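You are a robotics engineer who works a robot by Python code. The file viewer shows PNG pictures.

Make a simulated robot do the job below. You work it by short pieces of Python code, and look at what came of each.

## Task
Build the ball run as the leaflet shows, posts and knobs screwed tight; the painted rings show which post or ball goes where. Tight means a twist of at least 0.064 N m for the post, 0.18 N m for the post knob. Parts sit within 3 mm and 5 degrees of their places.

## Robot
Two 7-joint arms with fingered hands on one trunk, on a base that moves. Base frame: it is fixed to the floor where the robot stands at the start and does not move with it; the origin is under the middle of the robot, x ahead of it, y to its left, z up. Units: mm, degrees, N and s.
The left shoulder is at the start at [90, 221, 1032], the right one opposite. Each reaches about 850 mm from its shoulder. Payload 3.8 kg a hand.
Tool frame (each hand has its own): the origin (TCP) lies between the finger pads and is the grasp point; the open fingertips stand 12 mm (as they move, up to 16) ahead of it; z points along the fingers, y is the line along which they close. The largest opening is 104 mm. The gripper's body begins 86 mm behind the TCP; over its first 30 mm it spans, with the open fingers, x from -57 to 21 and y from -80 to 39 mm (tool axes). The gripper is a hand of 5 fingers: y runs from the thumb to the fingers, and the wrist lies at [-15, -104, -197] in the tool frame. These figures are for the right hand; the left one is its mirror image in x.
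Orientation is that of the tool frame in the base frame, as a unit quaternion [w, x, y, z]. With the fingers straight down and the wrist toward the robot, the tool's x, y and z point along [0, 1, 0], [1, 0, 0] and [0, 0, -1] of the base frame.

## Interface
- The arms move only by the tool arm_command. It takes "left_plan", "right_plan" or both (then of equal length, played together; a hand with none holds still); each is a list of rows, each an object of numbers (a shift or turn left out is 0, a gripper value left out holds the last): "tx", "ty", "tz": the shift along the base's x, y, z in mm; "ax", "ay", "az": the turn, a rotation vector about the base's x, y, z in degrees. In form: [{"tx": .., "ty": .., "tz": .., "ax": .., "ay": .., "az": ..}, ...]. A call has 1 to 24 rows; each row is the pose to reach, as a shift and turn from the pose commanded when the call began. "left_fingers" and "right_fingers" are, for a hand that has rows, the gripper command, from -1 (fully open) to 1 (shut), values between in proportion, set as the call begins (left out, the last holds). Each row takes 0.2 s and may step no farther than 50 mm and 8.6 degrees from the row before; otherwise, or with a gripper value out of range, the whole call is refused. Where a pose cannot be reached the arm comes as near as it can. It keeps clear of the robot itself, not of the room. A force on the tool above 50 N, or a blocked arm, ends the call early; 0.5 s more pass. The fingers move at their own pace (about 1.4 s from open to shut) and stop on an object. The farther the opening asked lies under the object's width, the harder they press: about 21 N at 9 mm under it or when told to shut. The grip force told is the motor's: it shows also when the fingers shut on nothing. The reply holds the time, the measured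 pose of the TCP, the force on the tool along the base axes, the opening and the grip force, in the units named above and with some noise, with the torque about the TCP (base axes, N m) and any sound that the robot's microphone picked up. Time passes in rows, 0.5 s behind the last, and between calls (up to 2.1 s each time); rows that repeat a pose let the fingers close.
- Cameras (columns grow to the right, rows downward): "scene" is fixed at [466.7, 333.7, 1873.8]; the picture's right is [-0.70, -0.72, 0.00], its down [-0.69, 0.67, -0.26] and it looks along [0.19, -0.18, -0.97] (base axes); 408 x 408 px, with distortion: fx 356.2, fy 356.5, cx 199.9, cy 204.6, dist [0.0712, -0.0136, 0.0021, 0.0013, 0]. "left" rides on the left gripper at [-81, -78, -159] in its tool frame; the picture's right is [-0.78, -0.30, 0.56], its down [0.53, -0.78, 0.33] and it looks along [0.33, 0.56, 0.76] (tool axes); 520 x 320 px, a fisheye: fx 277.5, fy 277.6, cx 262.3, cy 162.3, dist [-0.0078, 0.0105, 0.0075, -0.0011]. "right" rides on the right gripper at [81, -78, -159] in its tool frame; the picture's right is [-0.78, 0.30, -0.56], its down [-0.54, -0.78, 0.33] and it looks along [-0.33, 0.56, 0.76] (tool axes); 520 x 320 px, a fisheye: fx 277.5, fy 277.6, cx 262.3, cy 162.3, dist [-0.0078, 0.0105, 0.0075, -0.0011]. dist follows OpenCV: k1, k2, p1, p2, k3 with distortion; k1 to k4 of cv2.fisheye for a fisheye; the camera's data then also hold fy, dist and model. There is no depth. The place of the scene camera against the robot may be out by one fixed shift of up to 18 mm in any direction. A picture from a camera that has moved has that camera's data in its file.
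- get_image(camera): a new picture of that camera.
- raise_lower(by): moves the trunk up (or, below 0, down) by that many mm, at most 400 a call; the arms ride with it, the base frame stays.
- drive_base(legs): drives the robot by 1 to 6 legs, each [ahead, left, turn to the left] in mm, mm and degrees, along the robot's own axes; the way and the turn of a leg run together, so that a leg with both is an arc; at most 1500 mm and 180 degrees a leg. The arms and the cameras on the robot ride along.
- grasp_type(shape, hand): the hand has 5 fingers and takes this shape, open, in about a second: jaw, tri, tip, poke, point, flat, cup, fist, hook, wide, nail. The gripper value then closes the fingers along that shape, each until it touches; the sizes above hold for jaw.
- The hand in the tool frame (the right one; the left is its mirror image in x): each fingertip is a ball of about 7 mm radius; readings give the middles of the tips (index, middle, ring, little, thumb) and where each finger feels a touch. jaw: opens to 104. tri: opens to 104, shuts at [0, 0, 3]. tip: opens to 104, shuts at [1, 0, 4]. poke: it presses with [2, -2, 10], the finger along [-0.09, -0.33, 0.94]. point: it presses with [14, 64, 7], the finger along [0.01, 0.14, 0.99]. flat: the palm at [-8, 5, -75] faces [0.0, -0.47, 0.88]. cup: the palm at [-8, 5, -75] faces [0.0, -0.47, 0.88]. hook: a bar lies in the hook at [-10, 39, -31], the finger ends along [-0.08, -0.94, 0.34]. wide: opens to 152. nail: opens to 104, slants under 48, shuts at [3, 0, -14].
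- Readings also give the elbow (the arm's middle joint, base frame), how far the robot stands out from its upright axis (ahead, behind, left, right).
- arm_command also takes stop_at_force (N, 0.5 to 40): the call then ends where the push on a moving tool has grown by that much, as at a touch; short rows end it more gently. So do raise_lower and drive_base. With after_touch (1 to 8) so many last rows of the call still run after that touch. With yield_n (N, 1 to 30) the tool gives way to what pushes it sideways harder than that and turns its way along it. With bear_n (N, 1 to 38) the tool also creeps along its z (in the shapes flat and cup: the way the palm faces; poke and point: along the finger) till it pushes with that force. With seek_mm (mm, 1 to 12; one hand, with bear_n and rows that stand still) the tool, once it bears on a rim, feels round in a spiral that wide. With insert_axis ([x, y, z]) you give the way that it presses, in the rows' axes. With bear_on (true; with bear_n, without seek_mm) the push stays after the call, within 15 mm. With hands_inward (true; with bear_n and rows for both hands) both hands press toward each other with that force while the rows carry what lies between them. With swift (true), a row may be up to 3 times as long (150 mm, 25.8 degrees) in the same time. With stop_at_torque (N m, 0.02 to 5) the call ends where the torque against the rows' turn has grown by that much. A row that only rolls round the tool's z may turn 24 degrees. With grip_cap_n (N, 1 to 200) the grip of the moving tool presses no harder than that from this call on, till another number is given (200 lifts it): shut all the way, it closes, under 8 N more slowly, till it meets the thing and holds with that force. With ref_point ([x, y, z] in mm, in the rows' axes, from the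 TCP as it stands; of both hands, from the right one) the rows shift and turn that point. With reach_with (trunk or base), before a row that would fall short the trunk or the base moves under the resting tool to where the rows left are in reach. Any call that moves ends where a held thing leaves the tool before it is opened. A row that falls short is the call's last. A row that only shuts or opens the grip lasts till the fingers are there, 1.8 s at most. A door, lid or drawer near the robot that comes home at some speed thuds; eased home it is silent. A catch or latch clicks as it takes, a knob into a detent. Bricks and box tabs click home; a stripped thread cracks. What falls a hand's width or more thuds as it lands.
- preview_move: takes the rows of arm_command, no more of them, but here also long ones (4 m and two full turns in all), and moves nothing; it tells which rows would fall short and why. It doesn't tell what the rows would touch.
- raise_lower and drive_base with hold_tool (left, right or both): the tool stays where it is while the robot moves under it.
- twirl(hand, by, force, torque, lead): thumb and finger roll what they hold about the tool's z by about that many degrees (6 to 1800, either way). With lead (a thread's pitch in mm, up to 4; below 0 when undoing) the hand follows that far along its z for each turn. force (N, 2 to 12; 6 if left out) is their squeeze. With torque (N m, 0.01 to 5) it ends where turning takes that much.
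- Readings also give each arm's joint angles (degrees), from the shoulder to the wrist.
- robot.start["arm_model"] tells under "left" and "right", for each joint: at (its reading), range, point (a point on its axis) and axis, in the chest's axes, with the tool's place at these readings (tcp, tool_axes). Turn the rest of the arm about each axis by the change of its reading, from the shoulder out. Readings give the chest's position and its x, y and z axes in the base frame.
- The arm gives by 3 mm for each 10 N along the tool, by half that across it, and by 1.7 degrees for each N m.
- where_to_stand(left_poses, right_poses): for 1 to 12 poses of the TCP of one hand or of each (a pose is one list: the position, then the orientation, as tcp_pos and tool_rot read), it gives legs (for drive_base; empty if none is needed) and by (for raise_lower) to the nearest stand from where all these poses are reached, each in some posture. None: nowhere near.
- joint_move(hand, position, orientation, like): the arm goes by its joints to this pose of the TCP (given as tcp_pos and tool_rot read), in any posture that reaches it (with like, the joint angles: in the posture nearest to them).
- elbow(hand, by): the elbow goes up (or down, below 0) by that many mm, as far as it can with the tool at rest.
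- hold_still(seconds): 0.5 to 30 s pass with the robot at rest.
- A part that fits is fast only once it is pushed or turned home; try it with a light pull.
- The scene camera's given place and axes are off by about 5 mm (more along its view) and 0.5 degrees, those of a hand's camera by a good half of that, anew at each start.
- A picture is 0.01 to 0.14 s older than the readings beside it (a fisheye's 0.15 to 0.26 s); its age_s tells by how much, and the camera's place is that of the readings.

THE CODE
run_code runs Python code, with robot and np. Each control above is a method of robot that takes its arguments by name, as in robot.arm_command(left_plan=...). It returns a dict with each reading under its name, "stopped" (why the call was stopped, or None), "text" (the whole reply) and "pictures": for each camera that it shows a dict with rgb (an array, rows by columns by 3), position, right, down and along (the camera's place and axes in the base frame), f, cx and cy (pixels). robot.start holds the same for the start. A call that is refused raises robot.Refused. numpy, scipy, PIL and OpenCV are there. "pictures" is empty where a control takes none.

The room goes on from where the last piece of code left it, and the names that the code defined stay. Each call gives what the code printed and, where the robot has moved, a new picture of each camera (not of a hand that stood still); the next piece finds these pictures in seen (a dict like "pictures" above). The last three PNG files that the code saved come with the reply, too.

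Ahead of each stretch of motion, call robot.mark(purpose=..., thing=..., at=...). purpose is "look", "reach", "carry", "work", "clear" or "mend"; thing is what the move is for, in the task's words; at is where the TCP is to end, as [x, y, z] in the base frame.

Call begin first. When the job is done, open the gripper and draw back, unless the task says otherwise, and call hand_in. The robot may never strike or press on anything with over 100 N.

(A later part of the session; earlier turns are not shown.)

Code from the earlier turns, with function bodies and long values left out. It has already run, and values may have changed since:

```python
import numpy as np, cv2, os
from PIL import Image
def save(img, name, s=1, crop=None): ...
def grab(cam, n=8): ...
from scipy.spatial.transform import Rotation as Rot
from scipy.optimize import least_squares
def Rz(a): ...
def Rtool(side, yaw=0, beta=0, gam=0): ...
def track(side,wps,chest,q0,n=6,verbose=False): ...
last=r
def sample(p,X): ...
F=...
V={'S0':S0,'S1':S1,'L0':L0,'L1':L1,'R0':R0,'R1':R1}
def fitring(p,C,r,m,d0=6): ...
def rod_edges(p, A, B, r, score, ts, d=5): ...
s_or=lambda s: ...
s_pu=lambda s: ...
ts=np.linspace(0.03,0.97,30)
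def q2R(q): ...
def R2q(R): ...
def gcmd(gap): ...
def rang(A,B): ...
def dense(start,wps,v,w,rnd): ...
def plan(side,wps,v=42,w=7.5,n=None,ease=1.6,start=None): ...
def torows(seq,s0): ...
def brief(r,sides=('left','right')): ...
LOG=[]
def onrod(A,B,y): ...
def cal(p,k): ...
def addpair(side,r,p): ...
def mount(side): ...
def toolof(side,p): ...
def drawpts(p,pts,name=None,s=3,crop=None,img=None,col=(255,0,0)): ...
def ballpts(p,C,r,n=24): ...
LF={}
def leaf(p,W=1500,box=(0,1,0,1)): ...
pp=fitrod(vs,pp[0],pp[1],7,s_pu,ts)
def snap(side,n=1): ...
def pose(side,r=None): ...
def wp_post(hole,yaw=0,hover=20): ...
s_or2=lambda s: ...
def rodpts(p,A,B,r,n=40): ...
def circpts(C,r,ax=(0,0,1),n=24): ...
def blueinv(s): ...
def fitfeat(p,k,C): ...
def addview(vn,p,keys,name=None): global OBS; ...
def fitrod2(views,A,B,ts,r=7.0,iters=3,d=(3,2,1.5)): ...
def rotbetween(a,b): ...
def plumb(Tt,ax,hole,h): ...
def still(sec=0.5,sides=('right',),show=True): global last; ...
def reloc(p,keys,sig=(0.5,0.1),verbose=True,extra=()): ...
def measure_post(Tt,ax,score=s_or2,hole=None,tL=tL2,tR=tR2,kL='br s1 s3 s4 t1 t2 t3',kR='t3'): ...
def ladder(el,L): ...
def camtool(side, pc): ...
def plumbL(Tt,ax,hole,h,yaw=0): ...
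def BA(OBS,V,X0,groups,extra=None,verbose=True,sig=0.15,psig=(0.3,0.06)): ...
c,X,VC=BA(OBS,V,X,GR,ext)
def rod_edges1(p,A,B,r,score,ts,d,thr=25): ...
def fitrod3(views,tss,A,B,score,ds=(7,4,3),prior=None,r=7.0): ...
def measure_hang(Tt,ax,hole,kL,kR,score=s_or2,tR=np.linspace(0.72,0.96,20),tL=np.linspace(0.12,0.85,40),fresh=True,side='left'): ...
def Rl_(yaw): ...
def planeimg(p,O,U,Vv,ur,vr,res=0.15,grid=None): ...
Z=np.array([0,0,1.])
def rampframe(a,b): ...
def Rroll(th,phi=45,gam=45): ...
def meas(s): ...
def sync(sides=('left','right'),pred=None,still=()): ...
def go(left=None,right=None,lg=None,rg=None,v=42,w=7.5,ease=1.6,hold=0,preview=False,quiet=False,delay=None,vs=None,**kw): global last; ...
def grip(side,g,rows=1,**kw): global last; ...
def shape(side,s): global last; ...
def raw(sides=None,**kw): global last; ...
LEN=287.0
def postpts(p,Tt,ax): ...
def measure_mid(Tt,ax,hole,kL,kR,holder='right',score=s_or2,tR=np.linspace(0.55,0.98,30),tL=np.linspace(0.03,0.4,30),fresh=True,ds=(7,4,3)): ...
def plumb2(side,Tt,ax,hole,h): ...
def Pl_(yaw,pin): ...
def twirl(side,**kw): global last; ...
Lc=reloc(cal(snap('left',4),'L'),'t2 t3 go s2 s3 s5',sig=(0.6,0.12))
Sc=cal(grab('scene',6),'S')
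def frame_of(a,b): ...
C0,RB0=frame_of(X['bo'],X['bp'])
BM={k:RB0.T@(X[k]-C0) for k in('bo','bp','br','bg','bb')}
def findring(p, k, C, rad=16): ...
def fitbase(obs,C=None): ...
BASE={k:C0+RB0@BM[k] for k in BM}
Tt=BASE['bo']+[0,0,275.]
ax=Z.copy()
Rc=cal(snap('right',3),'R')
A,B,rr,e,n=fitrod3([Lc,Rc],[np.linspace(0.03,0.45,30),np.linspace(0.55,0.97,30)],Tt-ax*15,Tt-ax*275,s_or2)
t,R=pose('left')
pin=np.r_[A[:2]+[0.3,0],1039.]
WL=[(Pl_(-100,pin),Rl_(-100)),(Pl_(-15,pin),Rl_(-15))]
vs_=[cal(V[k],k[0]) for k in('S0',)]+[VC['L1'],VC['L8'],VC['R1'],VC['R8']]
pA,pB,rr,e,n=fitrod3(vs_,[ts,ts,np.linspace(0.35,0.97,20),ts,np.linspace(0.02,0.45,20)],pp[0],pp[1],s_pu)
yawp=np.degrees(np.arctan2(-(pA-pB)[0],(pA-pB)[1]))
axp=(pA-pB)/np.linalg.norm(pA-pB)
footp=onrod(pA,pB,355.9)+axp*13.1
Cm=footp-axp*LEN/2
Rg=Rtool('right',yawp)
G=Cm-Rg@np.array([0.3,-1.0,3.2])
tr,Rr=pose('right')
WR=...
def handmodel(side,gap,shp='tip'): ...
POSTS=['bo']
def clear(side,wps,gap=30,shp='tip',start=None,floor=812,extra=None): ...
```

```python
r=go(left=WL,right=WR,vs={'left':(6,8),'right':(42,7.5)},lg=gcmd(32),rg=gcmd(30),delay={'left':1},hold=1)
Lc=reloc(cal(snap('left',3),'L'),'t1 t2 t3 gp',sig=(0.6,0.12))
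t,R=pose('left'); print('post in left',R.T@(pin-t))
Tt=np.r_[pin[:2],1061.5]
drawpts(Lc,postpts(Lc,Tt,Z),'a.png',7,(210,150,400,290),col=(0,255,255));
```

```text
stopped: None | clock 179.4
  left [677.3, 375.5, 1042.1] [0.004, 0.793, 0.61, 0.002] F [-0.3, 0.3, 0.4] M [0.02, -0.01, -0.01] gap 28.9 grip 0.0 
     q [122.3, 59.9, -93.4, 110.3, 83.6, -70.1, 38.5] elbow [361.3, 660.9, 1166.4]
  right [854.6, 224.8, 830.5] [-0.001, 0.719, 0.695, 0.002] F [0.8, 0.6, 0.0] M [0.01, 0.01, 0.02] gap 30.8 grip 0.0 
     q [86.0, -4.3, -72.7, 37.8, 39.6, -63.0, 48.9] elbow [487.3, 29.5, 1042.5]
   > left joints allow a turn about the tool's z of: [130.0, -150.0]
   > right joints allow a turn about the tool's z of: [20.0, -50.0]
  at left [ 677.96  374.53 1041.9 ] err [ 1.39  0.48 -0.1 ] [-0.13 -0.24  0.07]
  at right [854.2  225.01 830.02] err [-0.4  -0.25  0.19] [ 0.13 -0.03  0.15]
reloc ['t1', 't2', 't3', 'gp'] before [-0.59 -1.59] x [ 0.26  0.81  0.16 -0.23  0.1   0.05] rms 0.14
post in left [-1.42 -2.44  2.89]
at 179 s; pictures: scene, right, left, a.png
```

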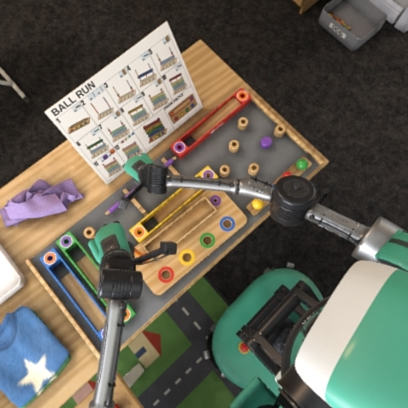

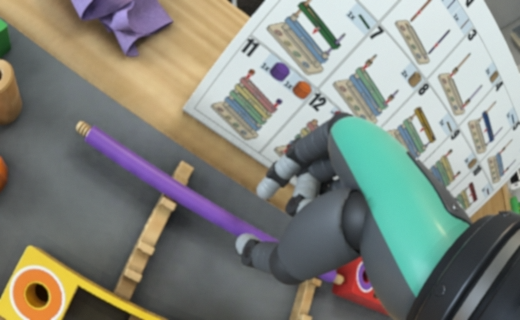

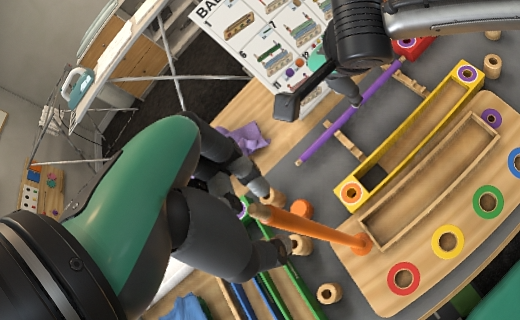

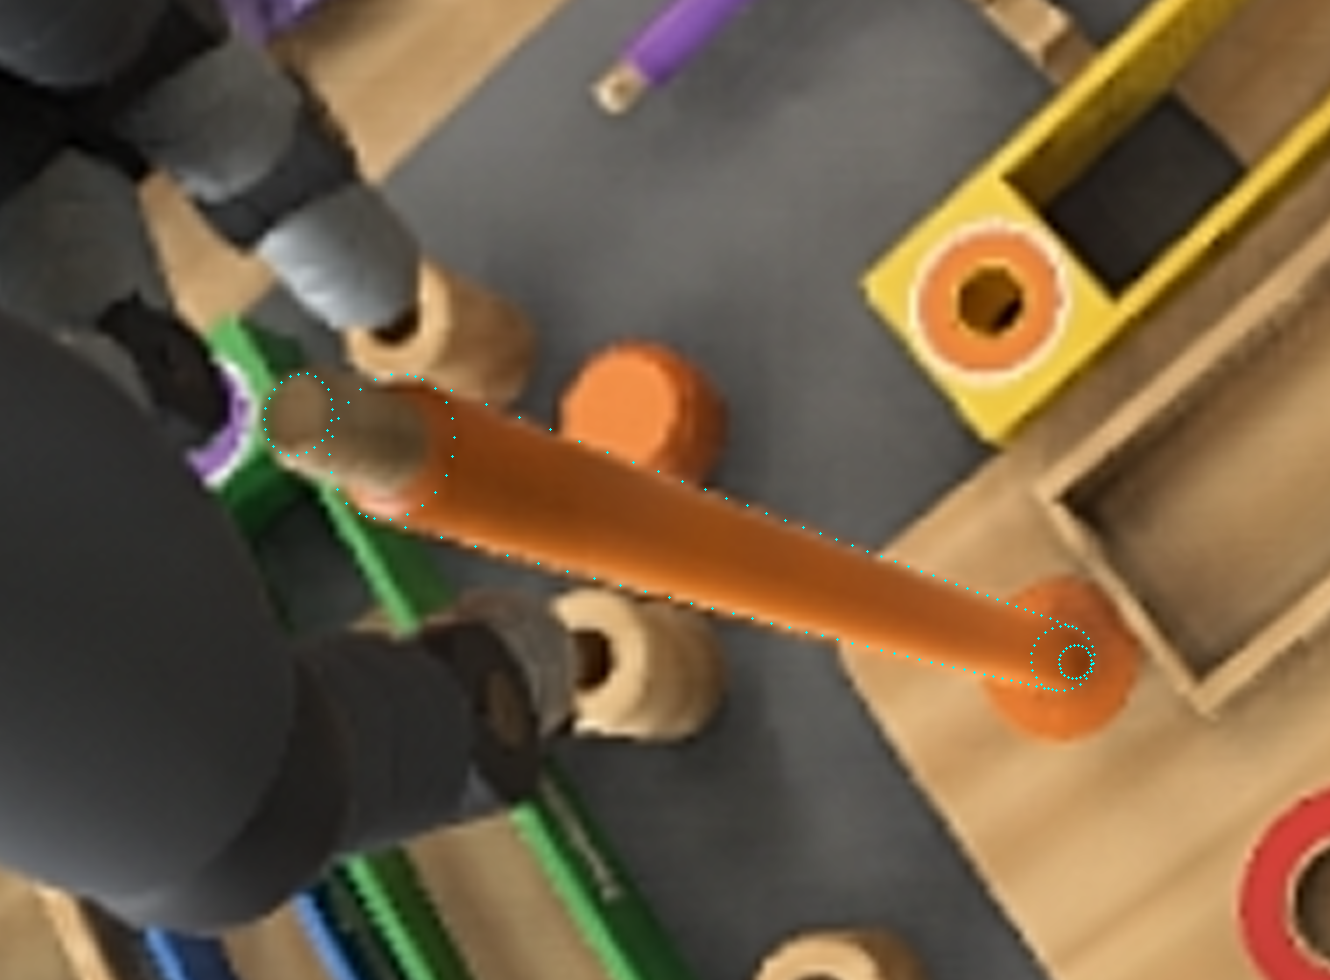

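```python
r=grip('left',1.0,grip_cap_n=16)
t0,R=pose('left'); tc=r['left_touch']; ref=R@np.r_[((np.array(tc[0])+np.array(tc[4]))/2)[:2],0]; print(ref)
robot.mark(purpose="work", thing="orange post", at=t0.round().tolist())
r=raw(left_plan=[dict(az=-4.0*k) for k in range(1,25)],ref_point=ref.round(2).tolist(),stop_at_torque=0.09)
print('turned',np.degrees(Rot.from_matrix(pose('left')[1]@R.T).as_rotvec()),r['left_fingertips'])
```

```text
stopped: None | clock 181.0
  left [676.9, 375.7, 1040.7] [0.003, 0.792, 0.611, 0.001] F [-0.5, 1.6, 0.3] M [0.02, -0.02, 0.04] gap 6.7 grip 16.7 
     q [122.3, 59.9, -93.5, 110.3, 83.5, -70.2, 38.5] elbow [361.3, 660.9, 1166.4]
   > left_mean force: [-0.32, 0.16, 0.05]
   > left_touch: [[-1.9, 5.1, 4.4], -, -, -, [-1.0, -8.2, 3.1]]
   > right_mean force: [0.02, -0.17, -0.1]
   > left joints allow a turn about the tool's z of: [130.0, -150.0]
   tips [[-2.1, 8.7, 3.8], [8.7, -4.6, -52.6], [25.6, -6.4, -60.8], [36.4, -7.2, -66.8], [0.0, -12.2, 3.6]]
[-1.87 -1.   -0.01]
stopped: stopped in row 14 (left hand): the held thing left the tool; the commanded pose is now the measured one | clock 184.6
  left [679.6, 373.7, 1042.0] [0.005, 0.978, 0.207, 0.002] F [2.5, 1.1, 0.3] M [-0.01, 0.02, 0.0] gap 0.0 grip 16.3 
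     q [114.0, 56.7, -86.4, 92.0, 116.9, -71.3, -30.4] elbow [379.7, 648.5, 1148.9]
   > left joints allow a turn about the tool's z of: [80.0, -200.0]
   > stopped in row 14 (left hand): the held thing left the tool; the commanded pose is now the measured one
  at left [ 678.49  374.1  1042.09]
turned [ -0.08  -0.35 -51.15] [[-2.0, 2.1, 3.2], [8.8, -3.7, -49.9], [24.7, -6.9, -57.6], [36.2, -7.4, -65.2], [3.8, -5.0, 1.9]]
at 185 s; pictures: scene, left
```

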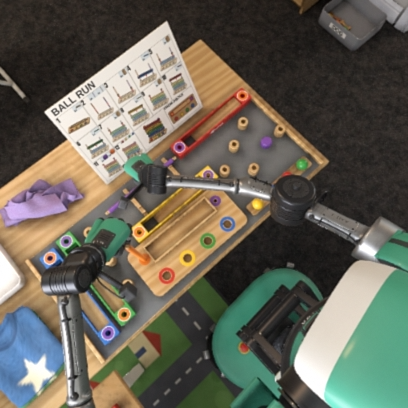

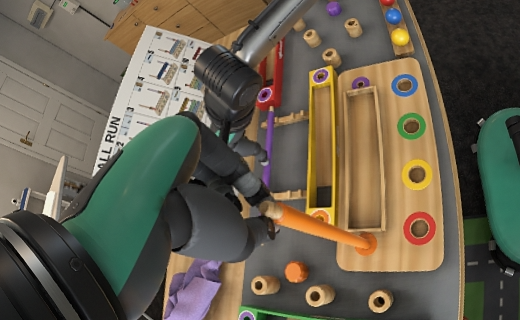

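```python
def sidepose(side,P,yaw,beta,back=0):
    R=Rtool(side,yaw,beta); lean=-(Rtool(side,yaw,90)[:,2]); return P+lean*back-R@np.array([0,-1.0,3.0]),R
Pp=np.r_[pin[:2],0]
WL=[sidepose('left',Pp+[0,0,1037],-62,3,16),sidepose('left',Pp+[0,0,1000],-25,40,24),sidepose('left',Pp+[0,0,945],10,80,24)]
clear('left',WL,36)
go(left=WL+[sidepose('left',Pp+[0,0,945],y,80) for y in(10,-15,-45)],preview=True)
ch=(np.array(last['chest position']),np.array(last['chest axes']).T)
track('left',WL+[sidepose('left',Pp+[0,0,945],y,80) for y in(10,-15,-45)],ch,last['left_joint angles'],verbose=True);
```

```text
left bo: 9 mm at 0.00 part [ -0. -25.   3.] | lowest z 901 part [ 45.  18. -48.] at [680. 458. 911.] | leaflet 292
25 rows; every row is in reach
    left [ 690.  380. 1040.]  [ 99.  53. -67.  88. 108. -79. -25.] 0.0 36 [ 393.  630. 1117.]
    left [ 687.  397. 1002.]  [ 72.  60. -46.  90. 112. -69.  10.] 0.0 46 [ 348.  657. 1050.]
    left [672. 401. 946.]  [  8.  46.   4. 111. 104. -37.  30.] 0.0 33 [214. 624. 905.]
    left [676. 377. 946.]  [ 10.  36.   4. 112.  92. -43.  35.] 0.0 32 [224. 589. 875.]
    left [677. 376. 946.]  [ 31.  30.   2.  88. 105. -75.  16.] 0.0 40 [310. 562. 883.]
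    left [678. 375. 946.]  [  62.   29.  -24.   47.  119. -102.   -4.] 0.0 13 [417. 546. 967.]
at 185 s; pictures: scene
```

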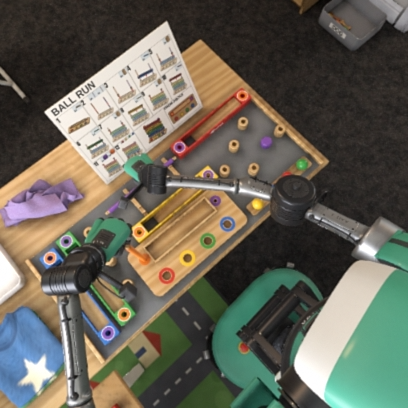

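```python
WL=[sidepose('left',Pp+[0,0,1037],-62,3,16),sidepose('left',Pp+[0,0,1000],-22,40,24),sidepose('left',Pp+[0,0,945],18,80,26)]
robot.mark(purpose="mend", thing="orange post", at=WL[-1][0].round().tolist())
r=go(left=WL,lg=gcmd(38),delay={'left':2},v=20,hold=1)
Sc=cal(grab('scene',6),'S'); fitbase([(Sc,'bp bg bb br')])
Lc=cal(snap('left',3),'L'); Tt=BASE['bo']+[0,0,274.5]
A,B,rr,e,n=fitrod3([Lc],[np.linspace(0.02,0.4,30)],Tt-Z*15,Tt-Z*275,s_or2,prior=lambda a,b:np.r_[(b-BASE['bo'])[:2]*1.5,(a-b)[:2]*3]); print(A,B,rr,e,n)
drawpts(Lc,postpts(Lc,Tt,Z),'a.png',3,col=(0,255,255));
```

```text
stopped: None | clock 189.9
  left [666.1, 400.6, 945.2] [0.521, 0.448, 0.619, -0.38] F [-1.0, -0.5, -0.1] M [-0.02, 0.03, -0.04] gap 39.4 grip 0.1 
     q [2.8, 74.6, -10.3, 118.3, 164.1, -4.6, -12.5] elbow [217.3, 701.9, 1023.6]
   > left joints allow a turn about the tool's z of: [190.0, -10.0]
  at left [666.83 401.97 945.3 ] err [-0.43  0.34 -0.22] [-0.18  0.06  0.03]
   bp [-0.49  0.74] 0.15 48
   bg [-1.62 -0.05] 0.1 48
   bb [-0.54 -0.21] 0.1 48
   br [-3.89  0.05] 0.19 48
base moved [-2.17  0.96  0.75] rms 0.06 bo [671.84 375.01 787.24] bp [653.95  95.62 787.26] yaw -3.66
[ 673.28  375.29 1046.74] [672.01 375.15 786.74] [0.01] 0.09269043905555494 [60]
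at 190 s; pictures: scene, left, a.png
```

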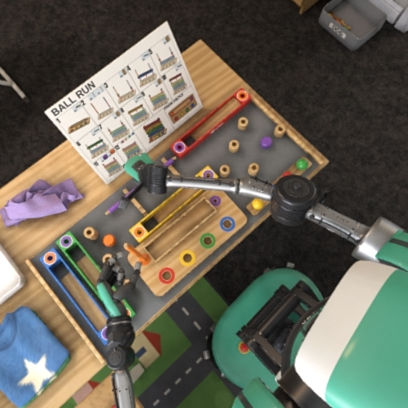

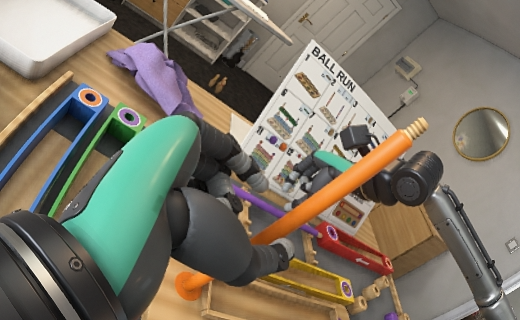

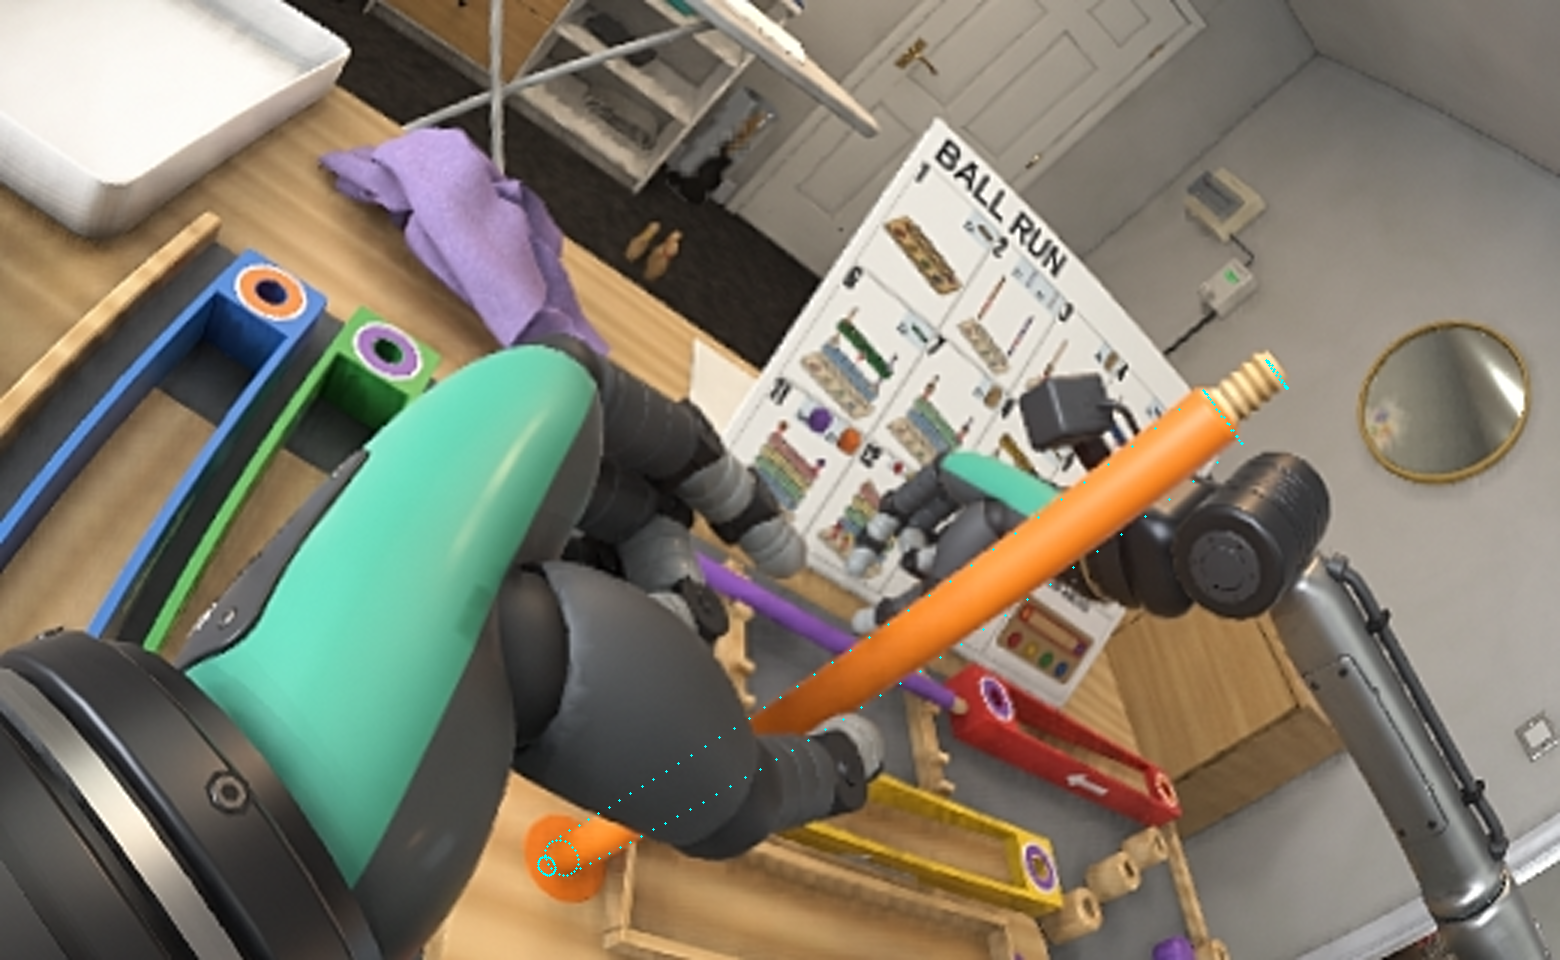

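```python
Pp=np.array([672.4,375.1,945.])
go(left=[sidepose('left',Pp,y,80) for y in(15,-10,-35)],preview=True)
r=go(left=[sidepose('left',Pp,14,80)],v=12,lg=gcmd(26),hold=1)
Lc=cal(snap('left',3),'L'); t,R=camtool('left',Lc)
A,B,rr,e,n=fitrod3([Lc],[np.linspace(0.02,0.35,30)],Tt-Z*15,Tt-Z*275,s_or2,prior=lambda a,b:np.r_[(b-BASE['bo'])[:2]*1.0,(a-b)[:2]*3]); print(A,B,rr,e,n)
C=B+(A-B)*(945-B[2])/(A[2]-B[2]); print(R.T@(C-t), pose('left')[1].T@(Pp-pose('left')[0]))
```

```text
9 rows; every row is in reach
stopped: None | clock 192.0
  left [671.8, 377.2, 945.4] [0.505, 0.47, 0.607, -0.395] F [0.0, -0.5, 0.5] M [-0.01, -0.03, -0.02] gap 25.1 grip 0.0 
     q [16.2, 73.3, -22.5, 116.7, 146.7, -6.6, 4.4] elbow [235.8, 699.0, 1010.0]
   > left joints allow a turn about the tool's z of: [190.0, 0.0]
  at left [672.37 378.25 945.36] err [-0.29  0.05 -0.16] [0.08 0.18 0.12]
[ 672.26  375.34 1046.74] [672.21 375.31 786.74] [0.02] 0.0842924317270548 [60]
[-0.57 -0.94  3.54] [-0.18 -0.74  3.08]
at 192 s; pictures: scene, left
```

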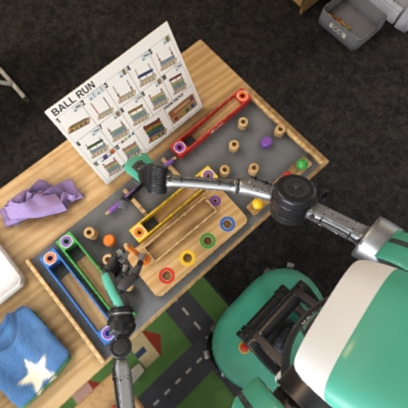

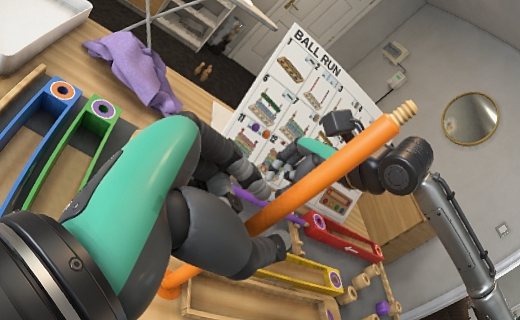

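```python
r=grip('left',1.0); La=snap('left',4)
t0,R=pose('left'); tc=r['left_touch']; ref=R@((np.array(tc[0])+np.array(tc[4]))/2); ref[2]=0; print(ref)
robot.mark(purpose="work", thing="orange post", at=t0.round().tolist())
r=raw(left_plan=[dict(az=-2.0*k) for k in range(1,25)],ref_point=ref.round(2).tolist(),stop_at_torque=0.10)
print('turned',np.degrees(Rot.from_matrix(pose('left')[1]@R.T).as_rotvec()),r['left_fingertips'])
Lb=snap('left',4)
im=np.hstack([cv2.resize(p['rgb'][90:140,380:430],None,fx=12,fy=12,interpolation=cv2.INTER_CUBIC) for p in(La,Lb)]); Image.fromarray(im).save('a.png')
```

```text
stopped: None | clock 193.9
  left [672.7, 372.0, 946.4] [0.507, 0.472, 0.603, -0.397] F [3.6, -8.1, 2.1] M [0.02, -0.02, -0.04] gap 9.3 grip 16.1 
     q [16.7, 72.9, -22.9, 116.8, 146.5, -6.7, 4.4] elbow [240.8, 699.5, 1008.1]
   > left_mean force: [0.39, -1.66, 0.23]
   > left_touch: [[-2.9, 6.2, -5.2], -, -, -, [-0.1, -5.6, -4.5]]
   > right_mean force: [-0.13, -0.13, -0.08]
   > left joints allow a turn about the tool's z of: [190.0, 0.0]
   tips [[-3.2, 4.4, 1.9], [7.4, -4.3, -53.7], [24.7, -6.8, -62.1], [35.4, -7.6, -66.8], [0.2, -7.8, 1.3]]
[-0.79  4.46  0.  ]
stopped: None | clock 200.3
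  left [666.4, 375.0, 945.2] [0.301, 0.677, 0.36, -0.567] F [-4.0, -3.7, 0.5] M [0.0, -0.02, 0.03] gap 2.8 grip 15.8 
     q [52.3, 44.6, -33.0, 68.8, 135.2, -81.2, -1.2] elbow [364.5, 615.8, 958.2]
   > left_touch: [[-4.5, 5.5, -12.4], -, -, -, [-2.8, -4.8, -6.3]]
   > left joints allow a turn about the tool's z of: [60.0, -110.0]
  at left [666.15 376.69 944.28]
turned [  0.21   0.01 -47.92] [[-3.8, 2.6, 3.0], [8.6, -3.2, -57.8], [24.4, -4.5, -65.1], [36.9, -6.4, -70.3], [-2.6, -7.4, 1.8]]
at 200 s; pictures: scene, left, a.png
```

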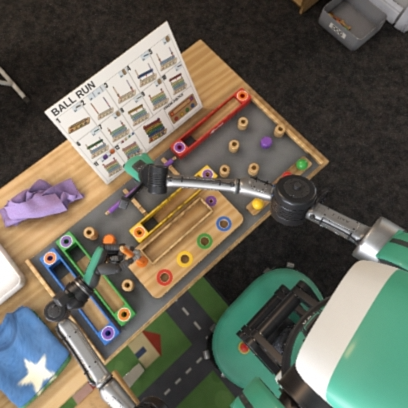

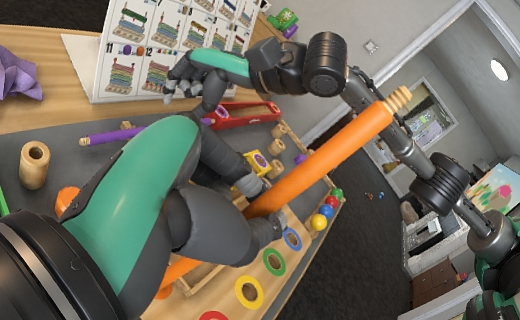

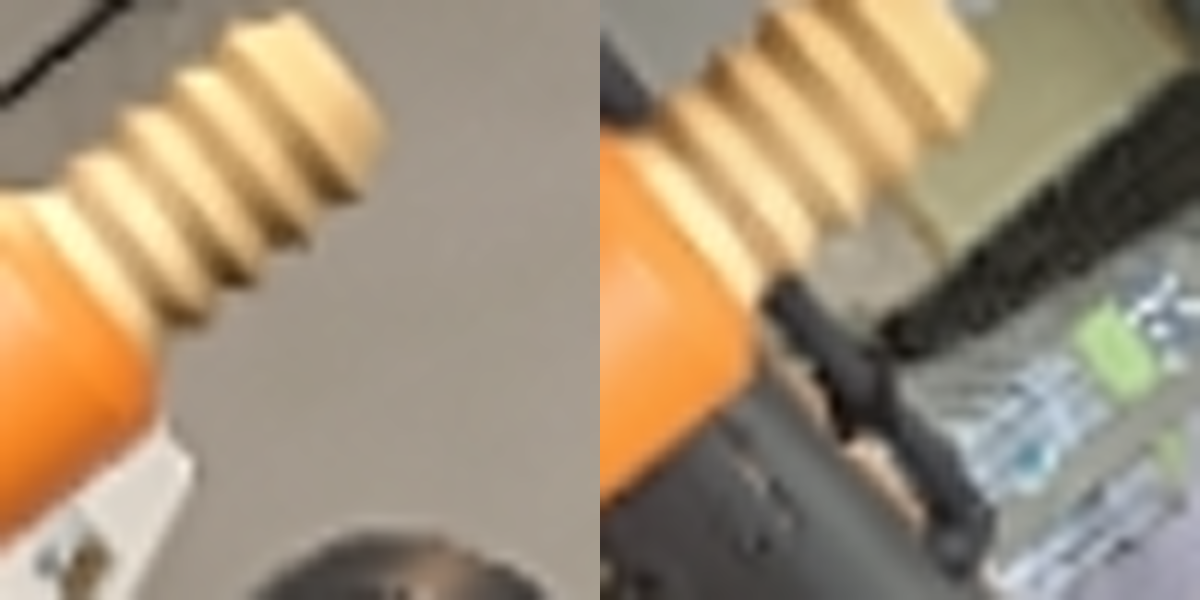

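```python
import inspect
Sx=grab('scene',8); Lx=grab('left',4); Rx=grab('right',4)
save(Sx['rgb'],'s.png',s=3)
save(Lx['rgb'],'l.png',s=2)
save(Rx['rgb'],'r.png',s=2)
import dis
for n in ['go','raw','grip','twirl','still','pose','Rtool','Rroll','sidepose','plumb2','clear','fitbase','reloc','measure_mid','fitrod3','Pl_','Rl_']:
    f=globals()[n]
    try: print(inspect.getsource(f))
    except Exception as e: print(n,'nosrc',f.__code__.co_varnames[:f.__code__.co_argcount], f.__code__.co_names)
print(BASE, BM)
```

```text
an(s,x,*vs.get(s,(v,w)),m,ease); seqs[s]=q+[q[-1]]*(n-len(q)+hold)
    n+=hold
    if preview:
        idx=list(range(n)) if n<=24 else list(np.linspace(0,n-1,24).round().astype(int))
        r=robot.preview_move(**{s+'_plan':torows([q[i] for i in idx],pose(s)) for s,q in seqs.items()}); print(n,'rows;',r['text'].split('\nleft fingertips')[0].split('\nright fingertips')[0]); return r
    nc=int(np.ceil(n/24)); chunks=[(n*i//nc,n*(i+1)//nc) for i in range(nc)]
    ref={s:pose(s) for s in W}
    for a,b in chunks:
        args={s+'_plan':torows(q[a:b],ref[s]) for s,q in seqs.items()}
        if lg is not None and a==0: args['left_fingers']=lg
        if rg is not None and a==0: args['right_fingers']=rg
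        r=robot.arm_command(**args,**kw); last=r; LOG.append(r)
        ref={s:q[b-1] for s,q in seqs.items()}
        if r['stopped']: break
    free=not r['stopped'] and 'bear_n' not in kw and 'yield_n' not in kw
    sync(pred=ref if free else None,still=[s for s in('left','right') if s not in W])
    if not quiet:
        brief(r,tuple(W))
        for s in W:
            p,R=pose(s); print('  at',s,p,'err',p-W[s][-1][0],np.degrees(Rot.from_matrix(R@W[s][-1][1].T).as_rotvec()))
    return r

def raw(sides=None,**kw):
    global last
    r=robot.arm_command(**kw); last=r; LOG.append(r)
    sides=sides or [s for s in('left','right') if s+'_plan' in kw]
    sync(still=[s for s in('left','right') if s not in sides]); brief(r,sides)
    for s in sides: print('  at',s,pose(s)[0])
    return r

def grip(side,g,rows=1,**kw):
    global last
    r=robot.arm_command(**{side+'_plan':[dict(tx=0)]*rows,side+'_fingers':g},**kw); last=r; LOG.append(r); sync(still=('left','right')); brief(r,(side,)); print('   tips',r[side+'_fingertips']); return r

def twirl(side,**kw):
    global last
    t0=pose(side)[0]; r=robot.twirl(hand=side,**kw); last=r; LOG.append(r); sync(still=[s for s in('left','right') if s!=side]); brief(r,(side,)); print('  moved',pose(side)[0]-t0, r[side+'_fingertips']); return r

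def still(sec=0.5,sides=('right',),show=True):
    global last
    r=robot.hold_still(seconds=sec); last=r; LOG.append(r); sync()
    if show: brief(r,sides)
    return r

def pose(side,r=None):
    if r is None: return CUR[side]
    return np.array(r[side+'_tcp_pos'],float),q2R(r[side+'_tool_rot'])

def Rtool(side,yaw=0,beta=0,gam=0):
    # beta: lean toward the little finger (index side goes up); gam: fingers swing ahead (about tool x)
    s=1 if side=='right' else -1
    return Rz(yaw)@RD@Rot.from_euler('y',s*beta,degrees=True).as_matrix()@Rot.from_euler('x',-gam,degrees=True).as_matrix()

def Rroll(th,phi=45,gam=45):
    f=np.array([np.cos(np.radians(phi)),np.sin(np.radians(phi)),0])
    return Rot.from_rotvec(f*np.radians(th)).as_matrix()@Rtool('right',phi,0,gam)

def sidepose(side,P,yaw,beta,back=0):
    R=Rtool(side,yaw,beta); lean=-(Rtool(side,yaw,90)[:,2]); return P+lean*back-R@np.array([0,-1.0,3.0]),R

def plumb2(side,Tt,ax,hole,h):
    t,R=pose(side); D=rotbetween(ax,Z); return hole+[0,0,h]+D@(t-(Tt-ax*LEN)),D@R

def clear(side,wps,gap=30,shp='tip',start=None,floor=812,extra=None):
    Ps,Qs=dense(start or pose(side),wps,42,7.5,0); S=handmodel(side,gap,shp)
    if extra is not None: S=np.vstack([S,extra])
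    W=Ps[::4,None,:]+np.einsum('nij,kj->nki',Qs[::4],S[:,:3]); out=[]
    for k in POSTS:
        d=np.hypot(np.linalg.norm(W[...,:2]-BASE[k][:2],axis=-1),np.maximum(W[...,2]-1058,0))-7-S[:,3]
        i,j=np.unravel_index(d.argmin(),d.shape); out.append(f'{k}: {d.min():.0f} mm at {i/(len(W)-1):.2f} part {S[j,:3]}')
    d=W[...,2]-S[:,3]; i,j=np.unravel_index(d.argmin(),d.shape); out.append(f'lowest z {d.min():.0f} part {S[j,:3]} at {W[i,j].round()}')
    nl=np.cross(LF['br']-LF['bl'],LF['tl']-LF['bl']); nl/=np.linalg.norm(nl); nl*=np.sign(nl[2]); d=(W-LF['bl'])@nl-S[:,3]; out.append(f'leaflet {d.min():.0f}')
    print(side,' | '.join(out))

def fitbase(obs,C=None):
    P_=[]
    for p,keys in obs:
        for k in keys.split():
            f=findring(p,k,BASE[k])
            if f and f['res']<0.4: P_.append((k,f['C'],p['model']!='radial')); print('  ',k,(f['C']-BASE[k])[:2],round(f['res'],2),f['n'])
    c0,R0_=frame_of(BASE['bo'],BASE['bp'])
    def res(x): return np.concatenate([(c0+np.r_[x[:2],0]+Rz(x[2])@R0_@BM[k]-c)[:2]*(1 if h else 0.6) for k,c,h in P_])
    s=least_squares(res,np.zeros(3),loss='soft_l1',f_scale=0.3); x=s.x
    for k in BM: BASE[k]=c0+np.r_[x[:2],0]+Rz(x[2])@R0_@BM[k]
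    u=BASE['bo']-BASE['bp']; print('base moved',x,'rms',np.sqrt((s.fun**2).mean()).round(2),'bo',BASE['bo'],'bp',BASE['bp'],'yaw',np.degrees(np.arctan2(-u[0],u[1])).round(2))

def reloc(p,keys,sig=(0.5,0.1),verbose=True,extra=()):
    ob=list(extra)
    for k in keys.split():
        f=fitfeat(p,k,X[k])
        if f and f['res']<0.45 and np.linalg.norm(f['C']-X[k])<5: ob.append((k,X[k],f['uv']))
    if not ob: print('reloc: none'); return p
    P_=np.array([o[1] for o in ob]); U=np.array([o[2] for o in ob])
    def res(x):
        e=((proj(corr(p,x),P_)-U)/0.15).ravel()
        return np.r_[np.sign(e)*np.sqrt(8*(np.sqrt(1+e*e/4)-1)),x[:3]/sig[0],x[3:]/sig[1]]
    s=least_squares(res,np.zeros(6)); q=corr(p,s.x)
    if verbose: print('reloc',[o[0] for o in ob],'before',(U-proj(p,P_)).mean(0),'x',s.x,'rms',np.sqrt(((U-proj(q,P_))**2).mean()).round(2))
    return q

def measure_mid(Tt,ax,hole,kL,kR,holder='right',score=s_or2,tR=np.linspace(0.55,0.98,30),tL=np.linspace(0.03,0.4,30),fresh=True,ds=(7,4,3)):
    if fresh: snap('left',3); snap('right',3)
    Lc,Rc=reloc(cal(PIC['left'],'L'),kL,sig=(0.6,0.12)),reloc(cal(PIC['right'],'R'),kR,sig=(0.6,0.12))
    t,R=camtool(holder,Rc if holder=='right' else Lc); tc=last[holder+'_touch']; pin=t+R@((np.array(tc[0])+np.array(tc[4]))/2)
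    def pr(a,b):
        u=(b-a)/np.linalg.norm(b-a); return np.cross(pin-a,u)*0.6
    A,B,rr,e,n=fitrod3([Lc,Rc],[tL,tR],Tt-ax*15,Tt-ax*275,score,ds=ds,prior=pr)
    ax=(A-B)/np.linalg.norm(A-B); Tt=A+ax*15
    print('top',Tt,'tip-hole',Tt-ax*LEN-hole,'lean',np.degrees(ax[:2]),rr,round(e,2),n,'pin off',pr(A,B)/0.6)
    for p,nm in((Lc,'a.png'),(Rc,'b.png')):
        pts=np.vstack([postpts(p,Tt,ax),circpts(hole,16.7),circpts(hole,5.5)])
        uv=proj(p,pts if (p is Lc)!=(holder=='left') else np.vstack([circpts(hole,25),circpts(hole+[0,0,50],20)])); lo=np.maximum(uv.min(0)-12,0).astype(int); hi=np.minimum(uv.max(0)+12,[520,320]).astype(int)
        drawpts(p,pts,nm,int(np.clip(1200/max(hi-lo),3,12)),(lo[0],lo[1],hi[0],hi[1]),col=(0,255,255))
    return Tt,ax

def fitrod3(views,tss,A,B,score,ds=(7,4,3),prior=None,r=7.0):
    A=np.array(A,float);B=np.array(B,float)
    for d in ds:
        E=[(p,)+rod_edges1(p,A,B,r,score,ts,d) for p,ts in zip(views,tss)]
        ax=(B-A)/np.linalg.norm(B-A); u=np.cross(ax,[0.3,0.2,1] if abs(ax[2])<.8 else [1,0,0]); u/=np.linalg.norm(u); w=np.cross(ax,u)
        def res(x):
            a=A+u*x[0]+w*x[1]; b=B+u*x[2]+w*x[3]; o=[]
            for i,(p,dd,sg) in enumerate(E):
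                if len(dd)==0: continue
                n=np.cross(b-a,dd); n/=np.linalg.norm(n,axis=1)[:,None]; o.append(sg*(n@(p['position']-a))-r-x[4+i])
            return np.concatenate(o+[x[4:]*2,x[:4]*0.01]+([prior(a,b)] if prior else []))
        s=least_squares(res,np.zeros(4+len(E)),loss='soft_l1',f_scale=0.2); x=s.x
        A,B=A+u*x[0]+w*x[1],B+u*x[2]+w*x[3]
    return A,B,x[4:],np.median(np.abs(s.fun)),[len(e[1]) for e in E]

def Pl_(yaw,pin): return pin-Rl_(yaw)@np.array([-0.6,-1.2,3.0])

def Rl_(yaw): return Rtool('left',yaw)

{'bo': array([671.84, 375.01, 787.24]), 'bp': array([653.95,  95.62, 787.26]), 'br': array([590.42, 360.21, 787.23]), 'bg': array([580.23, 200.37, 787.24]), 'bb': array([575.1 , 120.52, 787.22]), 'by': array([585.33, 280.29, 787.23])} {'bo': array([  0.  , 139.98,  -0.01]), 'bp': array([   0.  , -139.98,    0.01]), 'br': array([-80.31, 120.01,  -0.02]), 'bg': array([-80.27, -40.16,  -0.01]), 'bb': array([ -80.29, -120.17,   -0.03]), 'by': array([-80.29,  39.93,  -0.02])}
at 200 s; pictures: s.png, l.png, r.png
```

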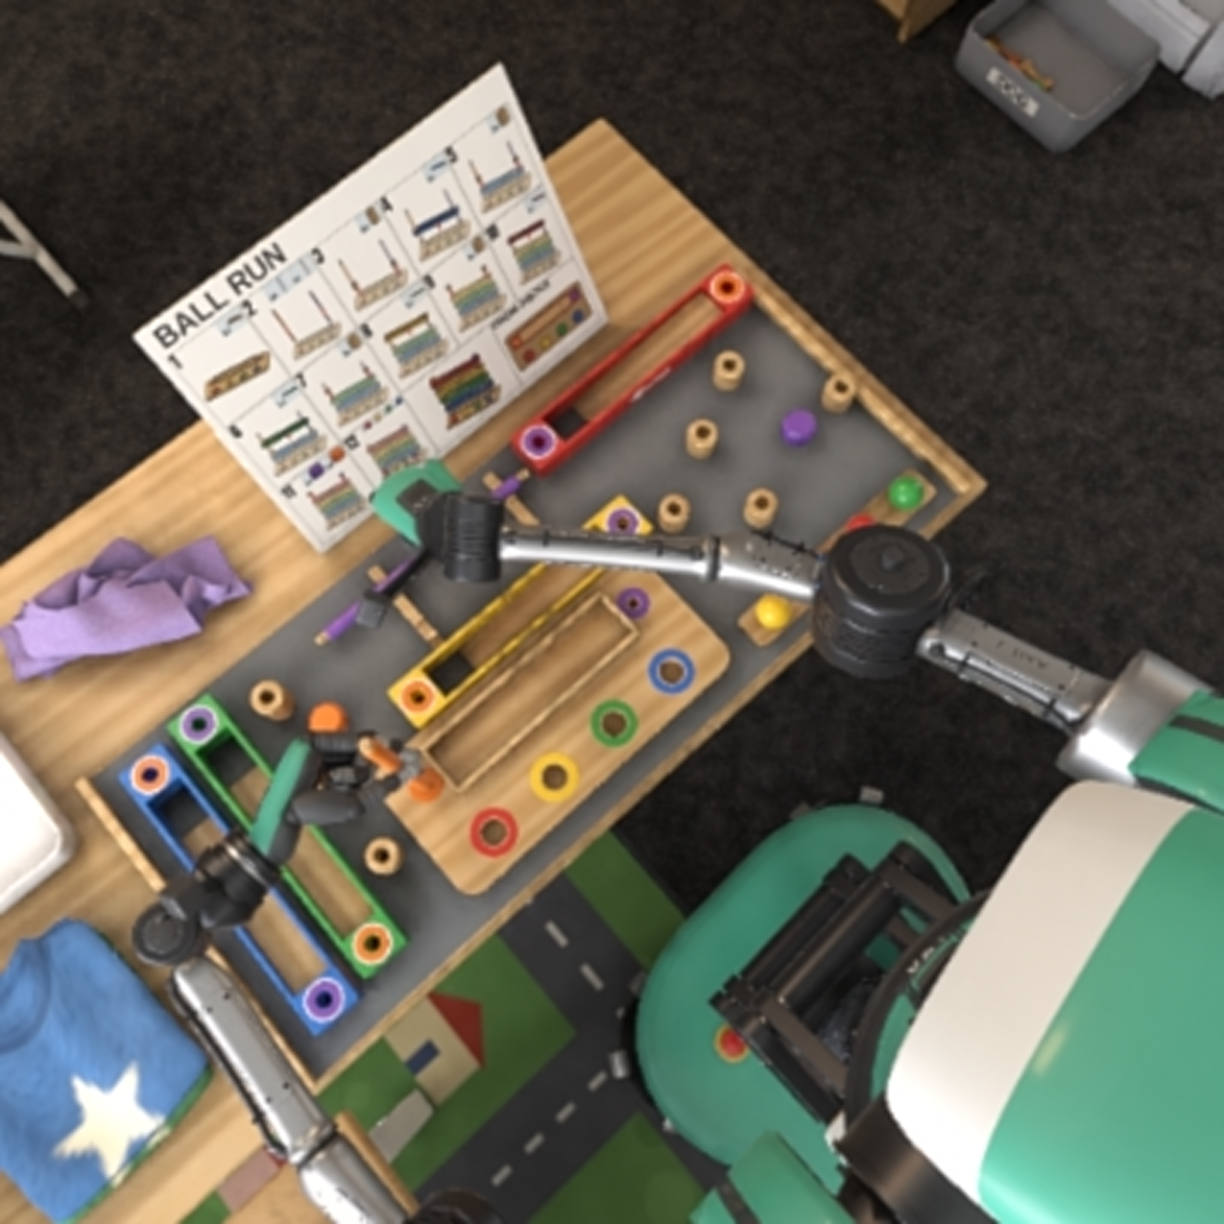

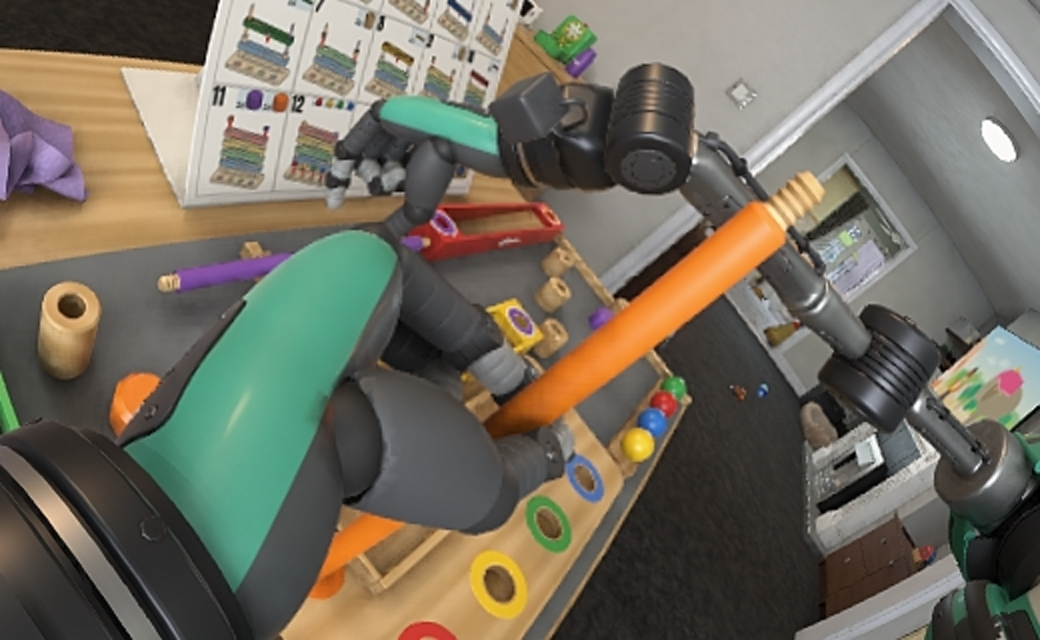

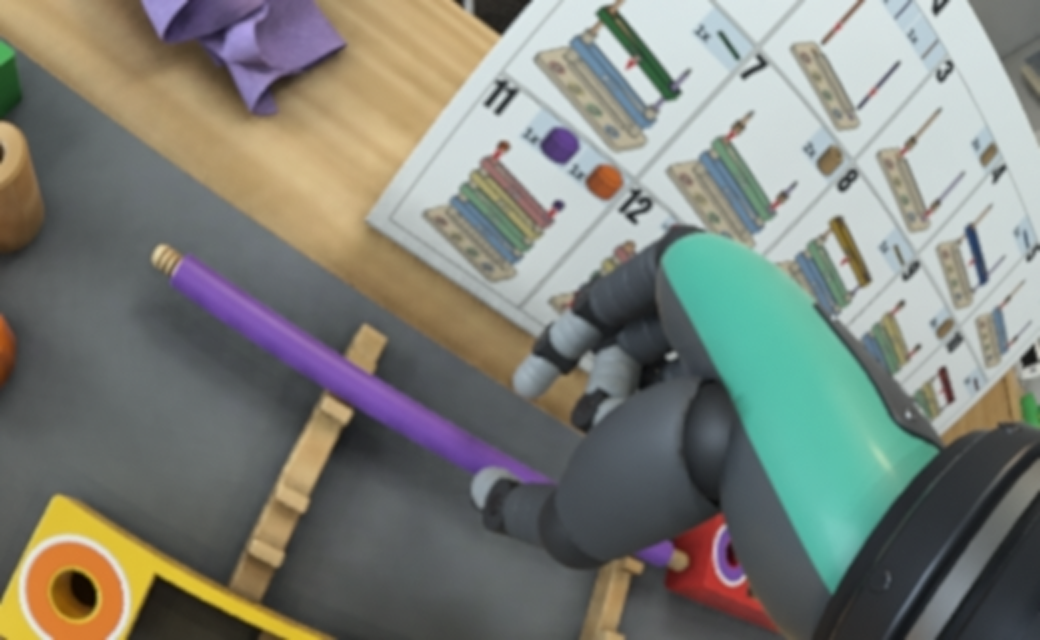

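```python
for r in LOG[-14:]:
    print(r['clock'], r['left_tcp_pos'], r['left_force'], r['left_moment'], r['left_finger_gap'], r['left_grip_force'], r['stopped'], r['left_touch'])
r=robot.get_image(camera='left'); print(r.keys()); print(r['text'])
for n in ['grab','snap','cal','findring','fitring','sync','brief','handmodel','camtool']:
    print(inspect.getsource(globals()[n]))
```

```text
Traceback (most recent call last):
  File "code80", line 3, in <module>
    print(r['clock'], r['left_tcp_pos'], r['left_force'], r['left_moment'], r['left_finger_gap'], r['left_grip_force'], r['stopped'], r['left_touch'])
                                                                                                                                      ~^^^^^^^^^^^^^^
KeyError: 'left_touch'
at 200 s; pictures: none, as the robot has not moved
```

```python
for r in LOG[-16:]:
    print(r['clock'], r['left_tcp_pos'], r['left_force'], r['left_moment'], r['left_finger_gap'], r['left_grip_force'], r['stopped'], r.get('left_touch'))
r=robot.get_image(camera='left'); print(r.keys()); print(r['text'])
```

```text
102.6 [665.6, 375.8, 1084.2] [0.4, 0.3, 0.5] [0.01, 0.0, -0.02] 36.6 0.0 None None
104.6 [665.8, 375.6, 1084.3] [0.3, 0.8, 0.6] [-0.03, -0.01, 0.03] 36.6 0.1 stopped in row 7 (right hand): the force on the tool changed by as much as was asked; the commanded pose now lies on the row's line, as far along as the tool got None
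105.9 [664.4, 376.4, 1052.2] [-0.2, 0.5, -0.5] [0.01, 0.0, 0.0] 25.1 0.0 None None
107.4 [664.4, 376.5, 1052.1] [0.2, 0.4, 0.1] [0.0, 0.0, 0.01] 11.7 11.6 None [[-0.3, 5.7, 3.6], None, None, None, [-0.6, -7.8, 2.5]]
109.1 [664.3, 376.5, 1052.2] [0.3, -0.9, -0.4] [-0.03, 0.02, -0.04] 10.7 11.9 None [[-0.2, 5.6, 4.7], None, None, None, [-1.0, -8.3, 2.9]]
113.0 [663.0, 374.2, 1049.4] [3.6, 1.0, 2.2] [0.0, 0.0, -0.01] 10.7 12.1 None [[-0.5, 6.6, 3.5], None, None, None, [0.6, -8.4, 3.7]]
114.3 [662.7, 373.6, 1051.3] [0.6, 1.4, -3.3] [0.01, 0.0, 0.01] 11.0 12.1 None [[0.4, 5.6, 3.3], None, None, None, [-0.1, -8.8, 2.7]]
114.8 [664.8, 374.0, 1049.9] [-1.3, 2.3, 0.1] [-0.02, -0.03, 0.0] 11.1 11.9 None [[-0.7, 6.1, 3.0], None, None, None, [0.1, -8.4, 2.3]]
174.1 [664.0, 373.3, 1042.4] [-0.6, 0.2, -0.8] [-0.02, 0.03, -0.01] 15.8 0.1 None None
179.4 [677.3, 375.5, 1042.1] [-0.3, 0.3, 0.4] [0.02, -0.01, -0.01] 28.9 0.0 None None
181.0 [676.9, 375.7, 1040.7] [-0.5, 1.6, 0.3] [0.02, -0.02, 0.04] 6.7 16.7 None [[-1.9, 5.1, 4.4], None, None, None, [-1.0, -8.2, 3.1]]
184.6 [679.6, 373.7, 1042.0] [2.5, 1.1, 0.3] [-0.01, 0.02, 0.0] 0.0 16.3 stopped in row 14 (left hand): the held thing left the tool; the commanded pose is now the measured one None
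189.9 [666.1, 400.6, 945.2] [-1.0, -0.5, -0.1] [-0.02, 0.03, -0.04] 39.4 0.1 None None
192.0 [671.8, 377.2, 945.4] [0.0, -0.5, 0.5] [-0.01, -0.03, -0.02] 25.1 0.0 None None
193.9 [672.7, 372.0, 946.4] [3.6, -8.1, 2.1] [0.02, -0.02, -0.04] 9.3 16.1 None [[-2.9, 6.2, -5.2], None, None, None, [-0.1, -5.6, -4.5]]
200.3 [666.4, 375.0, 945.2] [-4.0, -3.7, 0.5] [0.0, -0.02, 0.03] 2.8 15.8 None [[-4.5, 5.5, -12.4], None, None, None, [-2.8, -4.8, -6.3]]
dict_keys(['stopped', 'text', 'taken', 'pictures'])
taken
at 200 s; pictures: none, as the robot has not moved
```

```python
for r in LOG:
    if abs(r['clock']-174.1)<0.01: print(r['text'])
Sc=cal(Sx,'S'); Lc=cal(Lx,'L')
print({k:X[k].round(1) for k in X})
Sc=reloc(Sc,'uo up gp go rp ro s1 s2 s3 s4 t1 t3')
for nm,p,keys in(('S',Sc,'bp bg bb br'),('L',Lc,'bg bb')):
    for k in keys.split():
        f=findring(p,k,BASE[k]); 
        if f: print(nm,k,f['C'].round(1),(f['C']-BASE[k]).round(1),round(f['res'],2))
```

```text
clock: 174.1
left_tcp_pos: [664.0, 373.3, 1042.4]
left_tool_rot: [-0.001, 0.994, -0.113, 0.001]
left_force: [-0.6, 0.2, -0.8]
left_moment: [-0.02, 0.03, -0.01]
left_finger_gap: 15.8
left_grip_force: 0.1
left_shape: tip
left_fingertips: [[-5.4, 15.0, 4.1], [8.9, -2.1, -50.5], [24.6, -6.5, -59.3], [37.1, -5.8, -65.2], [2.9, -15.8, 3.0]]
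left_joint angles: [109.2, 46.6, -80.6, 76.2, 127.5, -92.9, -66.5]
left_elbow: [422.0, 616.7, 1143.2]
right_tcp_pos: [659.9, 377.9, 931.9]
right_tool_rot: [0.717, 0.003, 0.697, 0.005]
right_force: [0.5, 0.9, 0.6]
right_moment: [0.02, 0.02, -0.01]
right_finger_gap: 34.8
right_grip_force: 0.0
right_shape: tip
right_fingertips: [[-0.6, 23.5, 3.6], [-8.1, -4.1, -47.4], [-24.9, -7.0, -54.6], [-37.0, -7.8, -62.3], [0.7, -25.8, 2.6]]
right_joint angles: [97.3, 5.1, -115.0, 102.9, -22.3, -66.6, 26.0]
right_elbow: [497.4, -20.2, 1074.6]
trunk travel left (down, up): [-187.0, 269.0]
robot x, y, heading: [140.7, 200.1, 0.4]
stands out: [619.0, 387.0, 472.0, 350.0]
chest position: [158.2, 190.5, 1114.1]
chest axes: [[0.9829, 0.0056, -0.1843], [-0.0042, 1.0, 0.0083], [0.1844, -0.0074, 0.9828]]
fingers rolled: 1143.0
strokes: 30
{'bb': array([574.2, 118.1, 787.2]), 'bg': array([577.4, 198.1, 787.2]), 'bo': array([664.8, 374.9, 787.2]), 'bp': array([653.6,  95.1, 787.3]), 'br': array([583.8, 358.1, 787.2]), 'go': array([594.4, 519.6, 795.6]), 'gp': array([874.2, 507.5, 795.7]), 'ro': array([ 850.6, -225.5,  795.6]), 'rp': array([861.7,  54.2, 795.7]), 's1': array([705. ,   3.3, 796.5]), 's2': array([644.8, -67.6, 796.5]), 's3': array([745.6, -80.1, 796.5]), 's4': array([ 782. , -158.5,  796.5]), 's5': array([ 678.3, -226. ,  796.5]), 't1': array([843.3, 440.4, 809.5]), 't2': array([742.3, 451.9, 809.5]), 't3': array([649.7, 460.7, 796.5]), 'uo': array([867.6, 571.8, 795.6]), 'up': array([587.9, 583.5, 795.6]), 'yo': array([742.7, 333.5, 795.7]), 'yp': array([731.2,  53.7, 795.6])}
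reloc ['uo', 'up', 'gp', 'go', 'rp', 'ro', 's1', 's2', 's3', 's4', 't1', 't3'] before [ 0.   -0.01] x [ 0.04 -0.03  0.02 -0.   -0.   -0.01] rms 0.07
S bp [662.9 105.6 787.3] [ 8.9 10.   0. ] 0.16
S bg [586.2 208.1 787.2] [6.  7.7 0. ] 0.1
S bb [583.5 128.1 787.2] [8.4 7.6 0. ] 0.09
S br [591.1 368.1 787.2] [0.7 7.9 0. ] 0.12
L bg [580.8 211.1 787.2] [ 0.6 10.7  0. ] 0.2
L bb [576.4 130.8 787.2] [ 1.3 10.3  0. ] 0.24
at 200 s; pictures: none, as the robot has not moved
```

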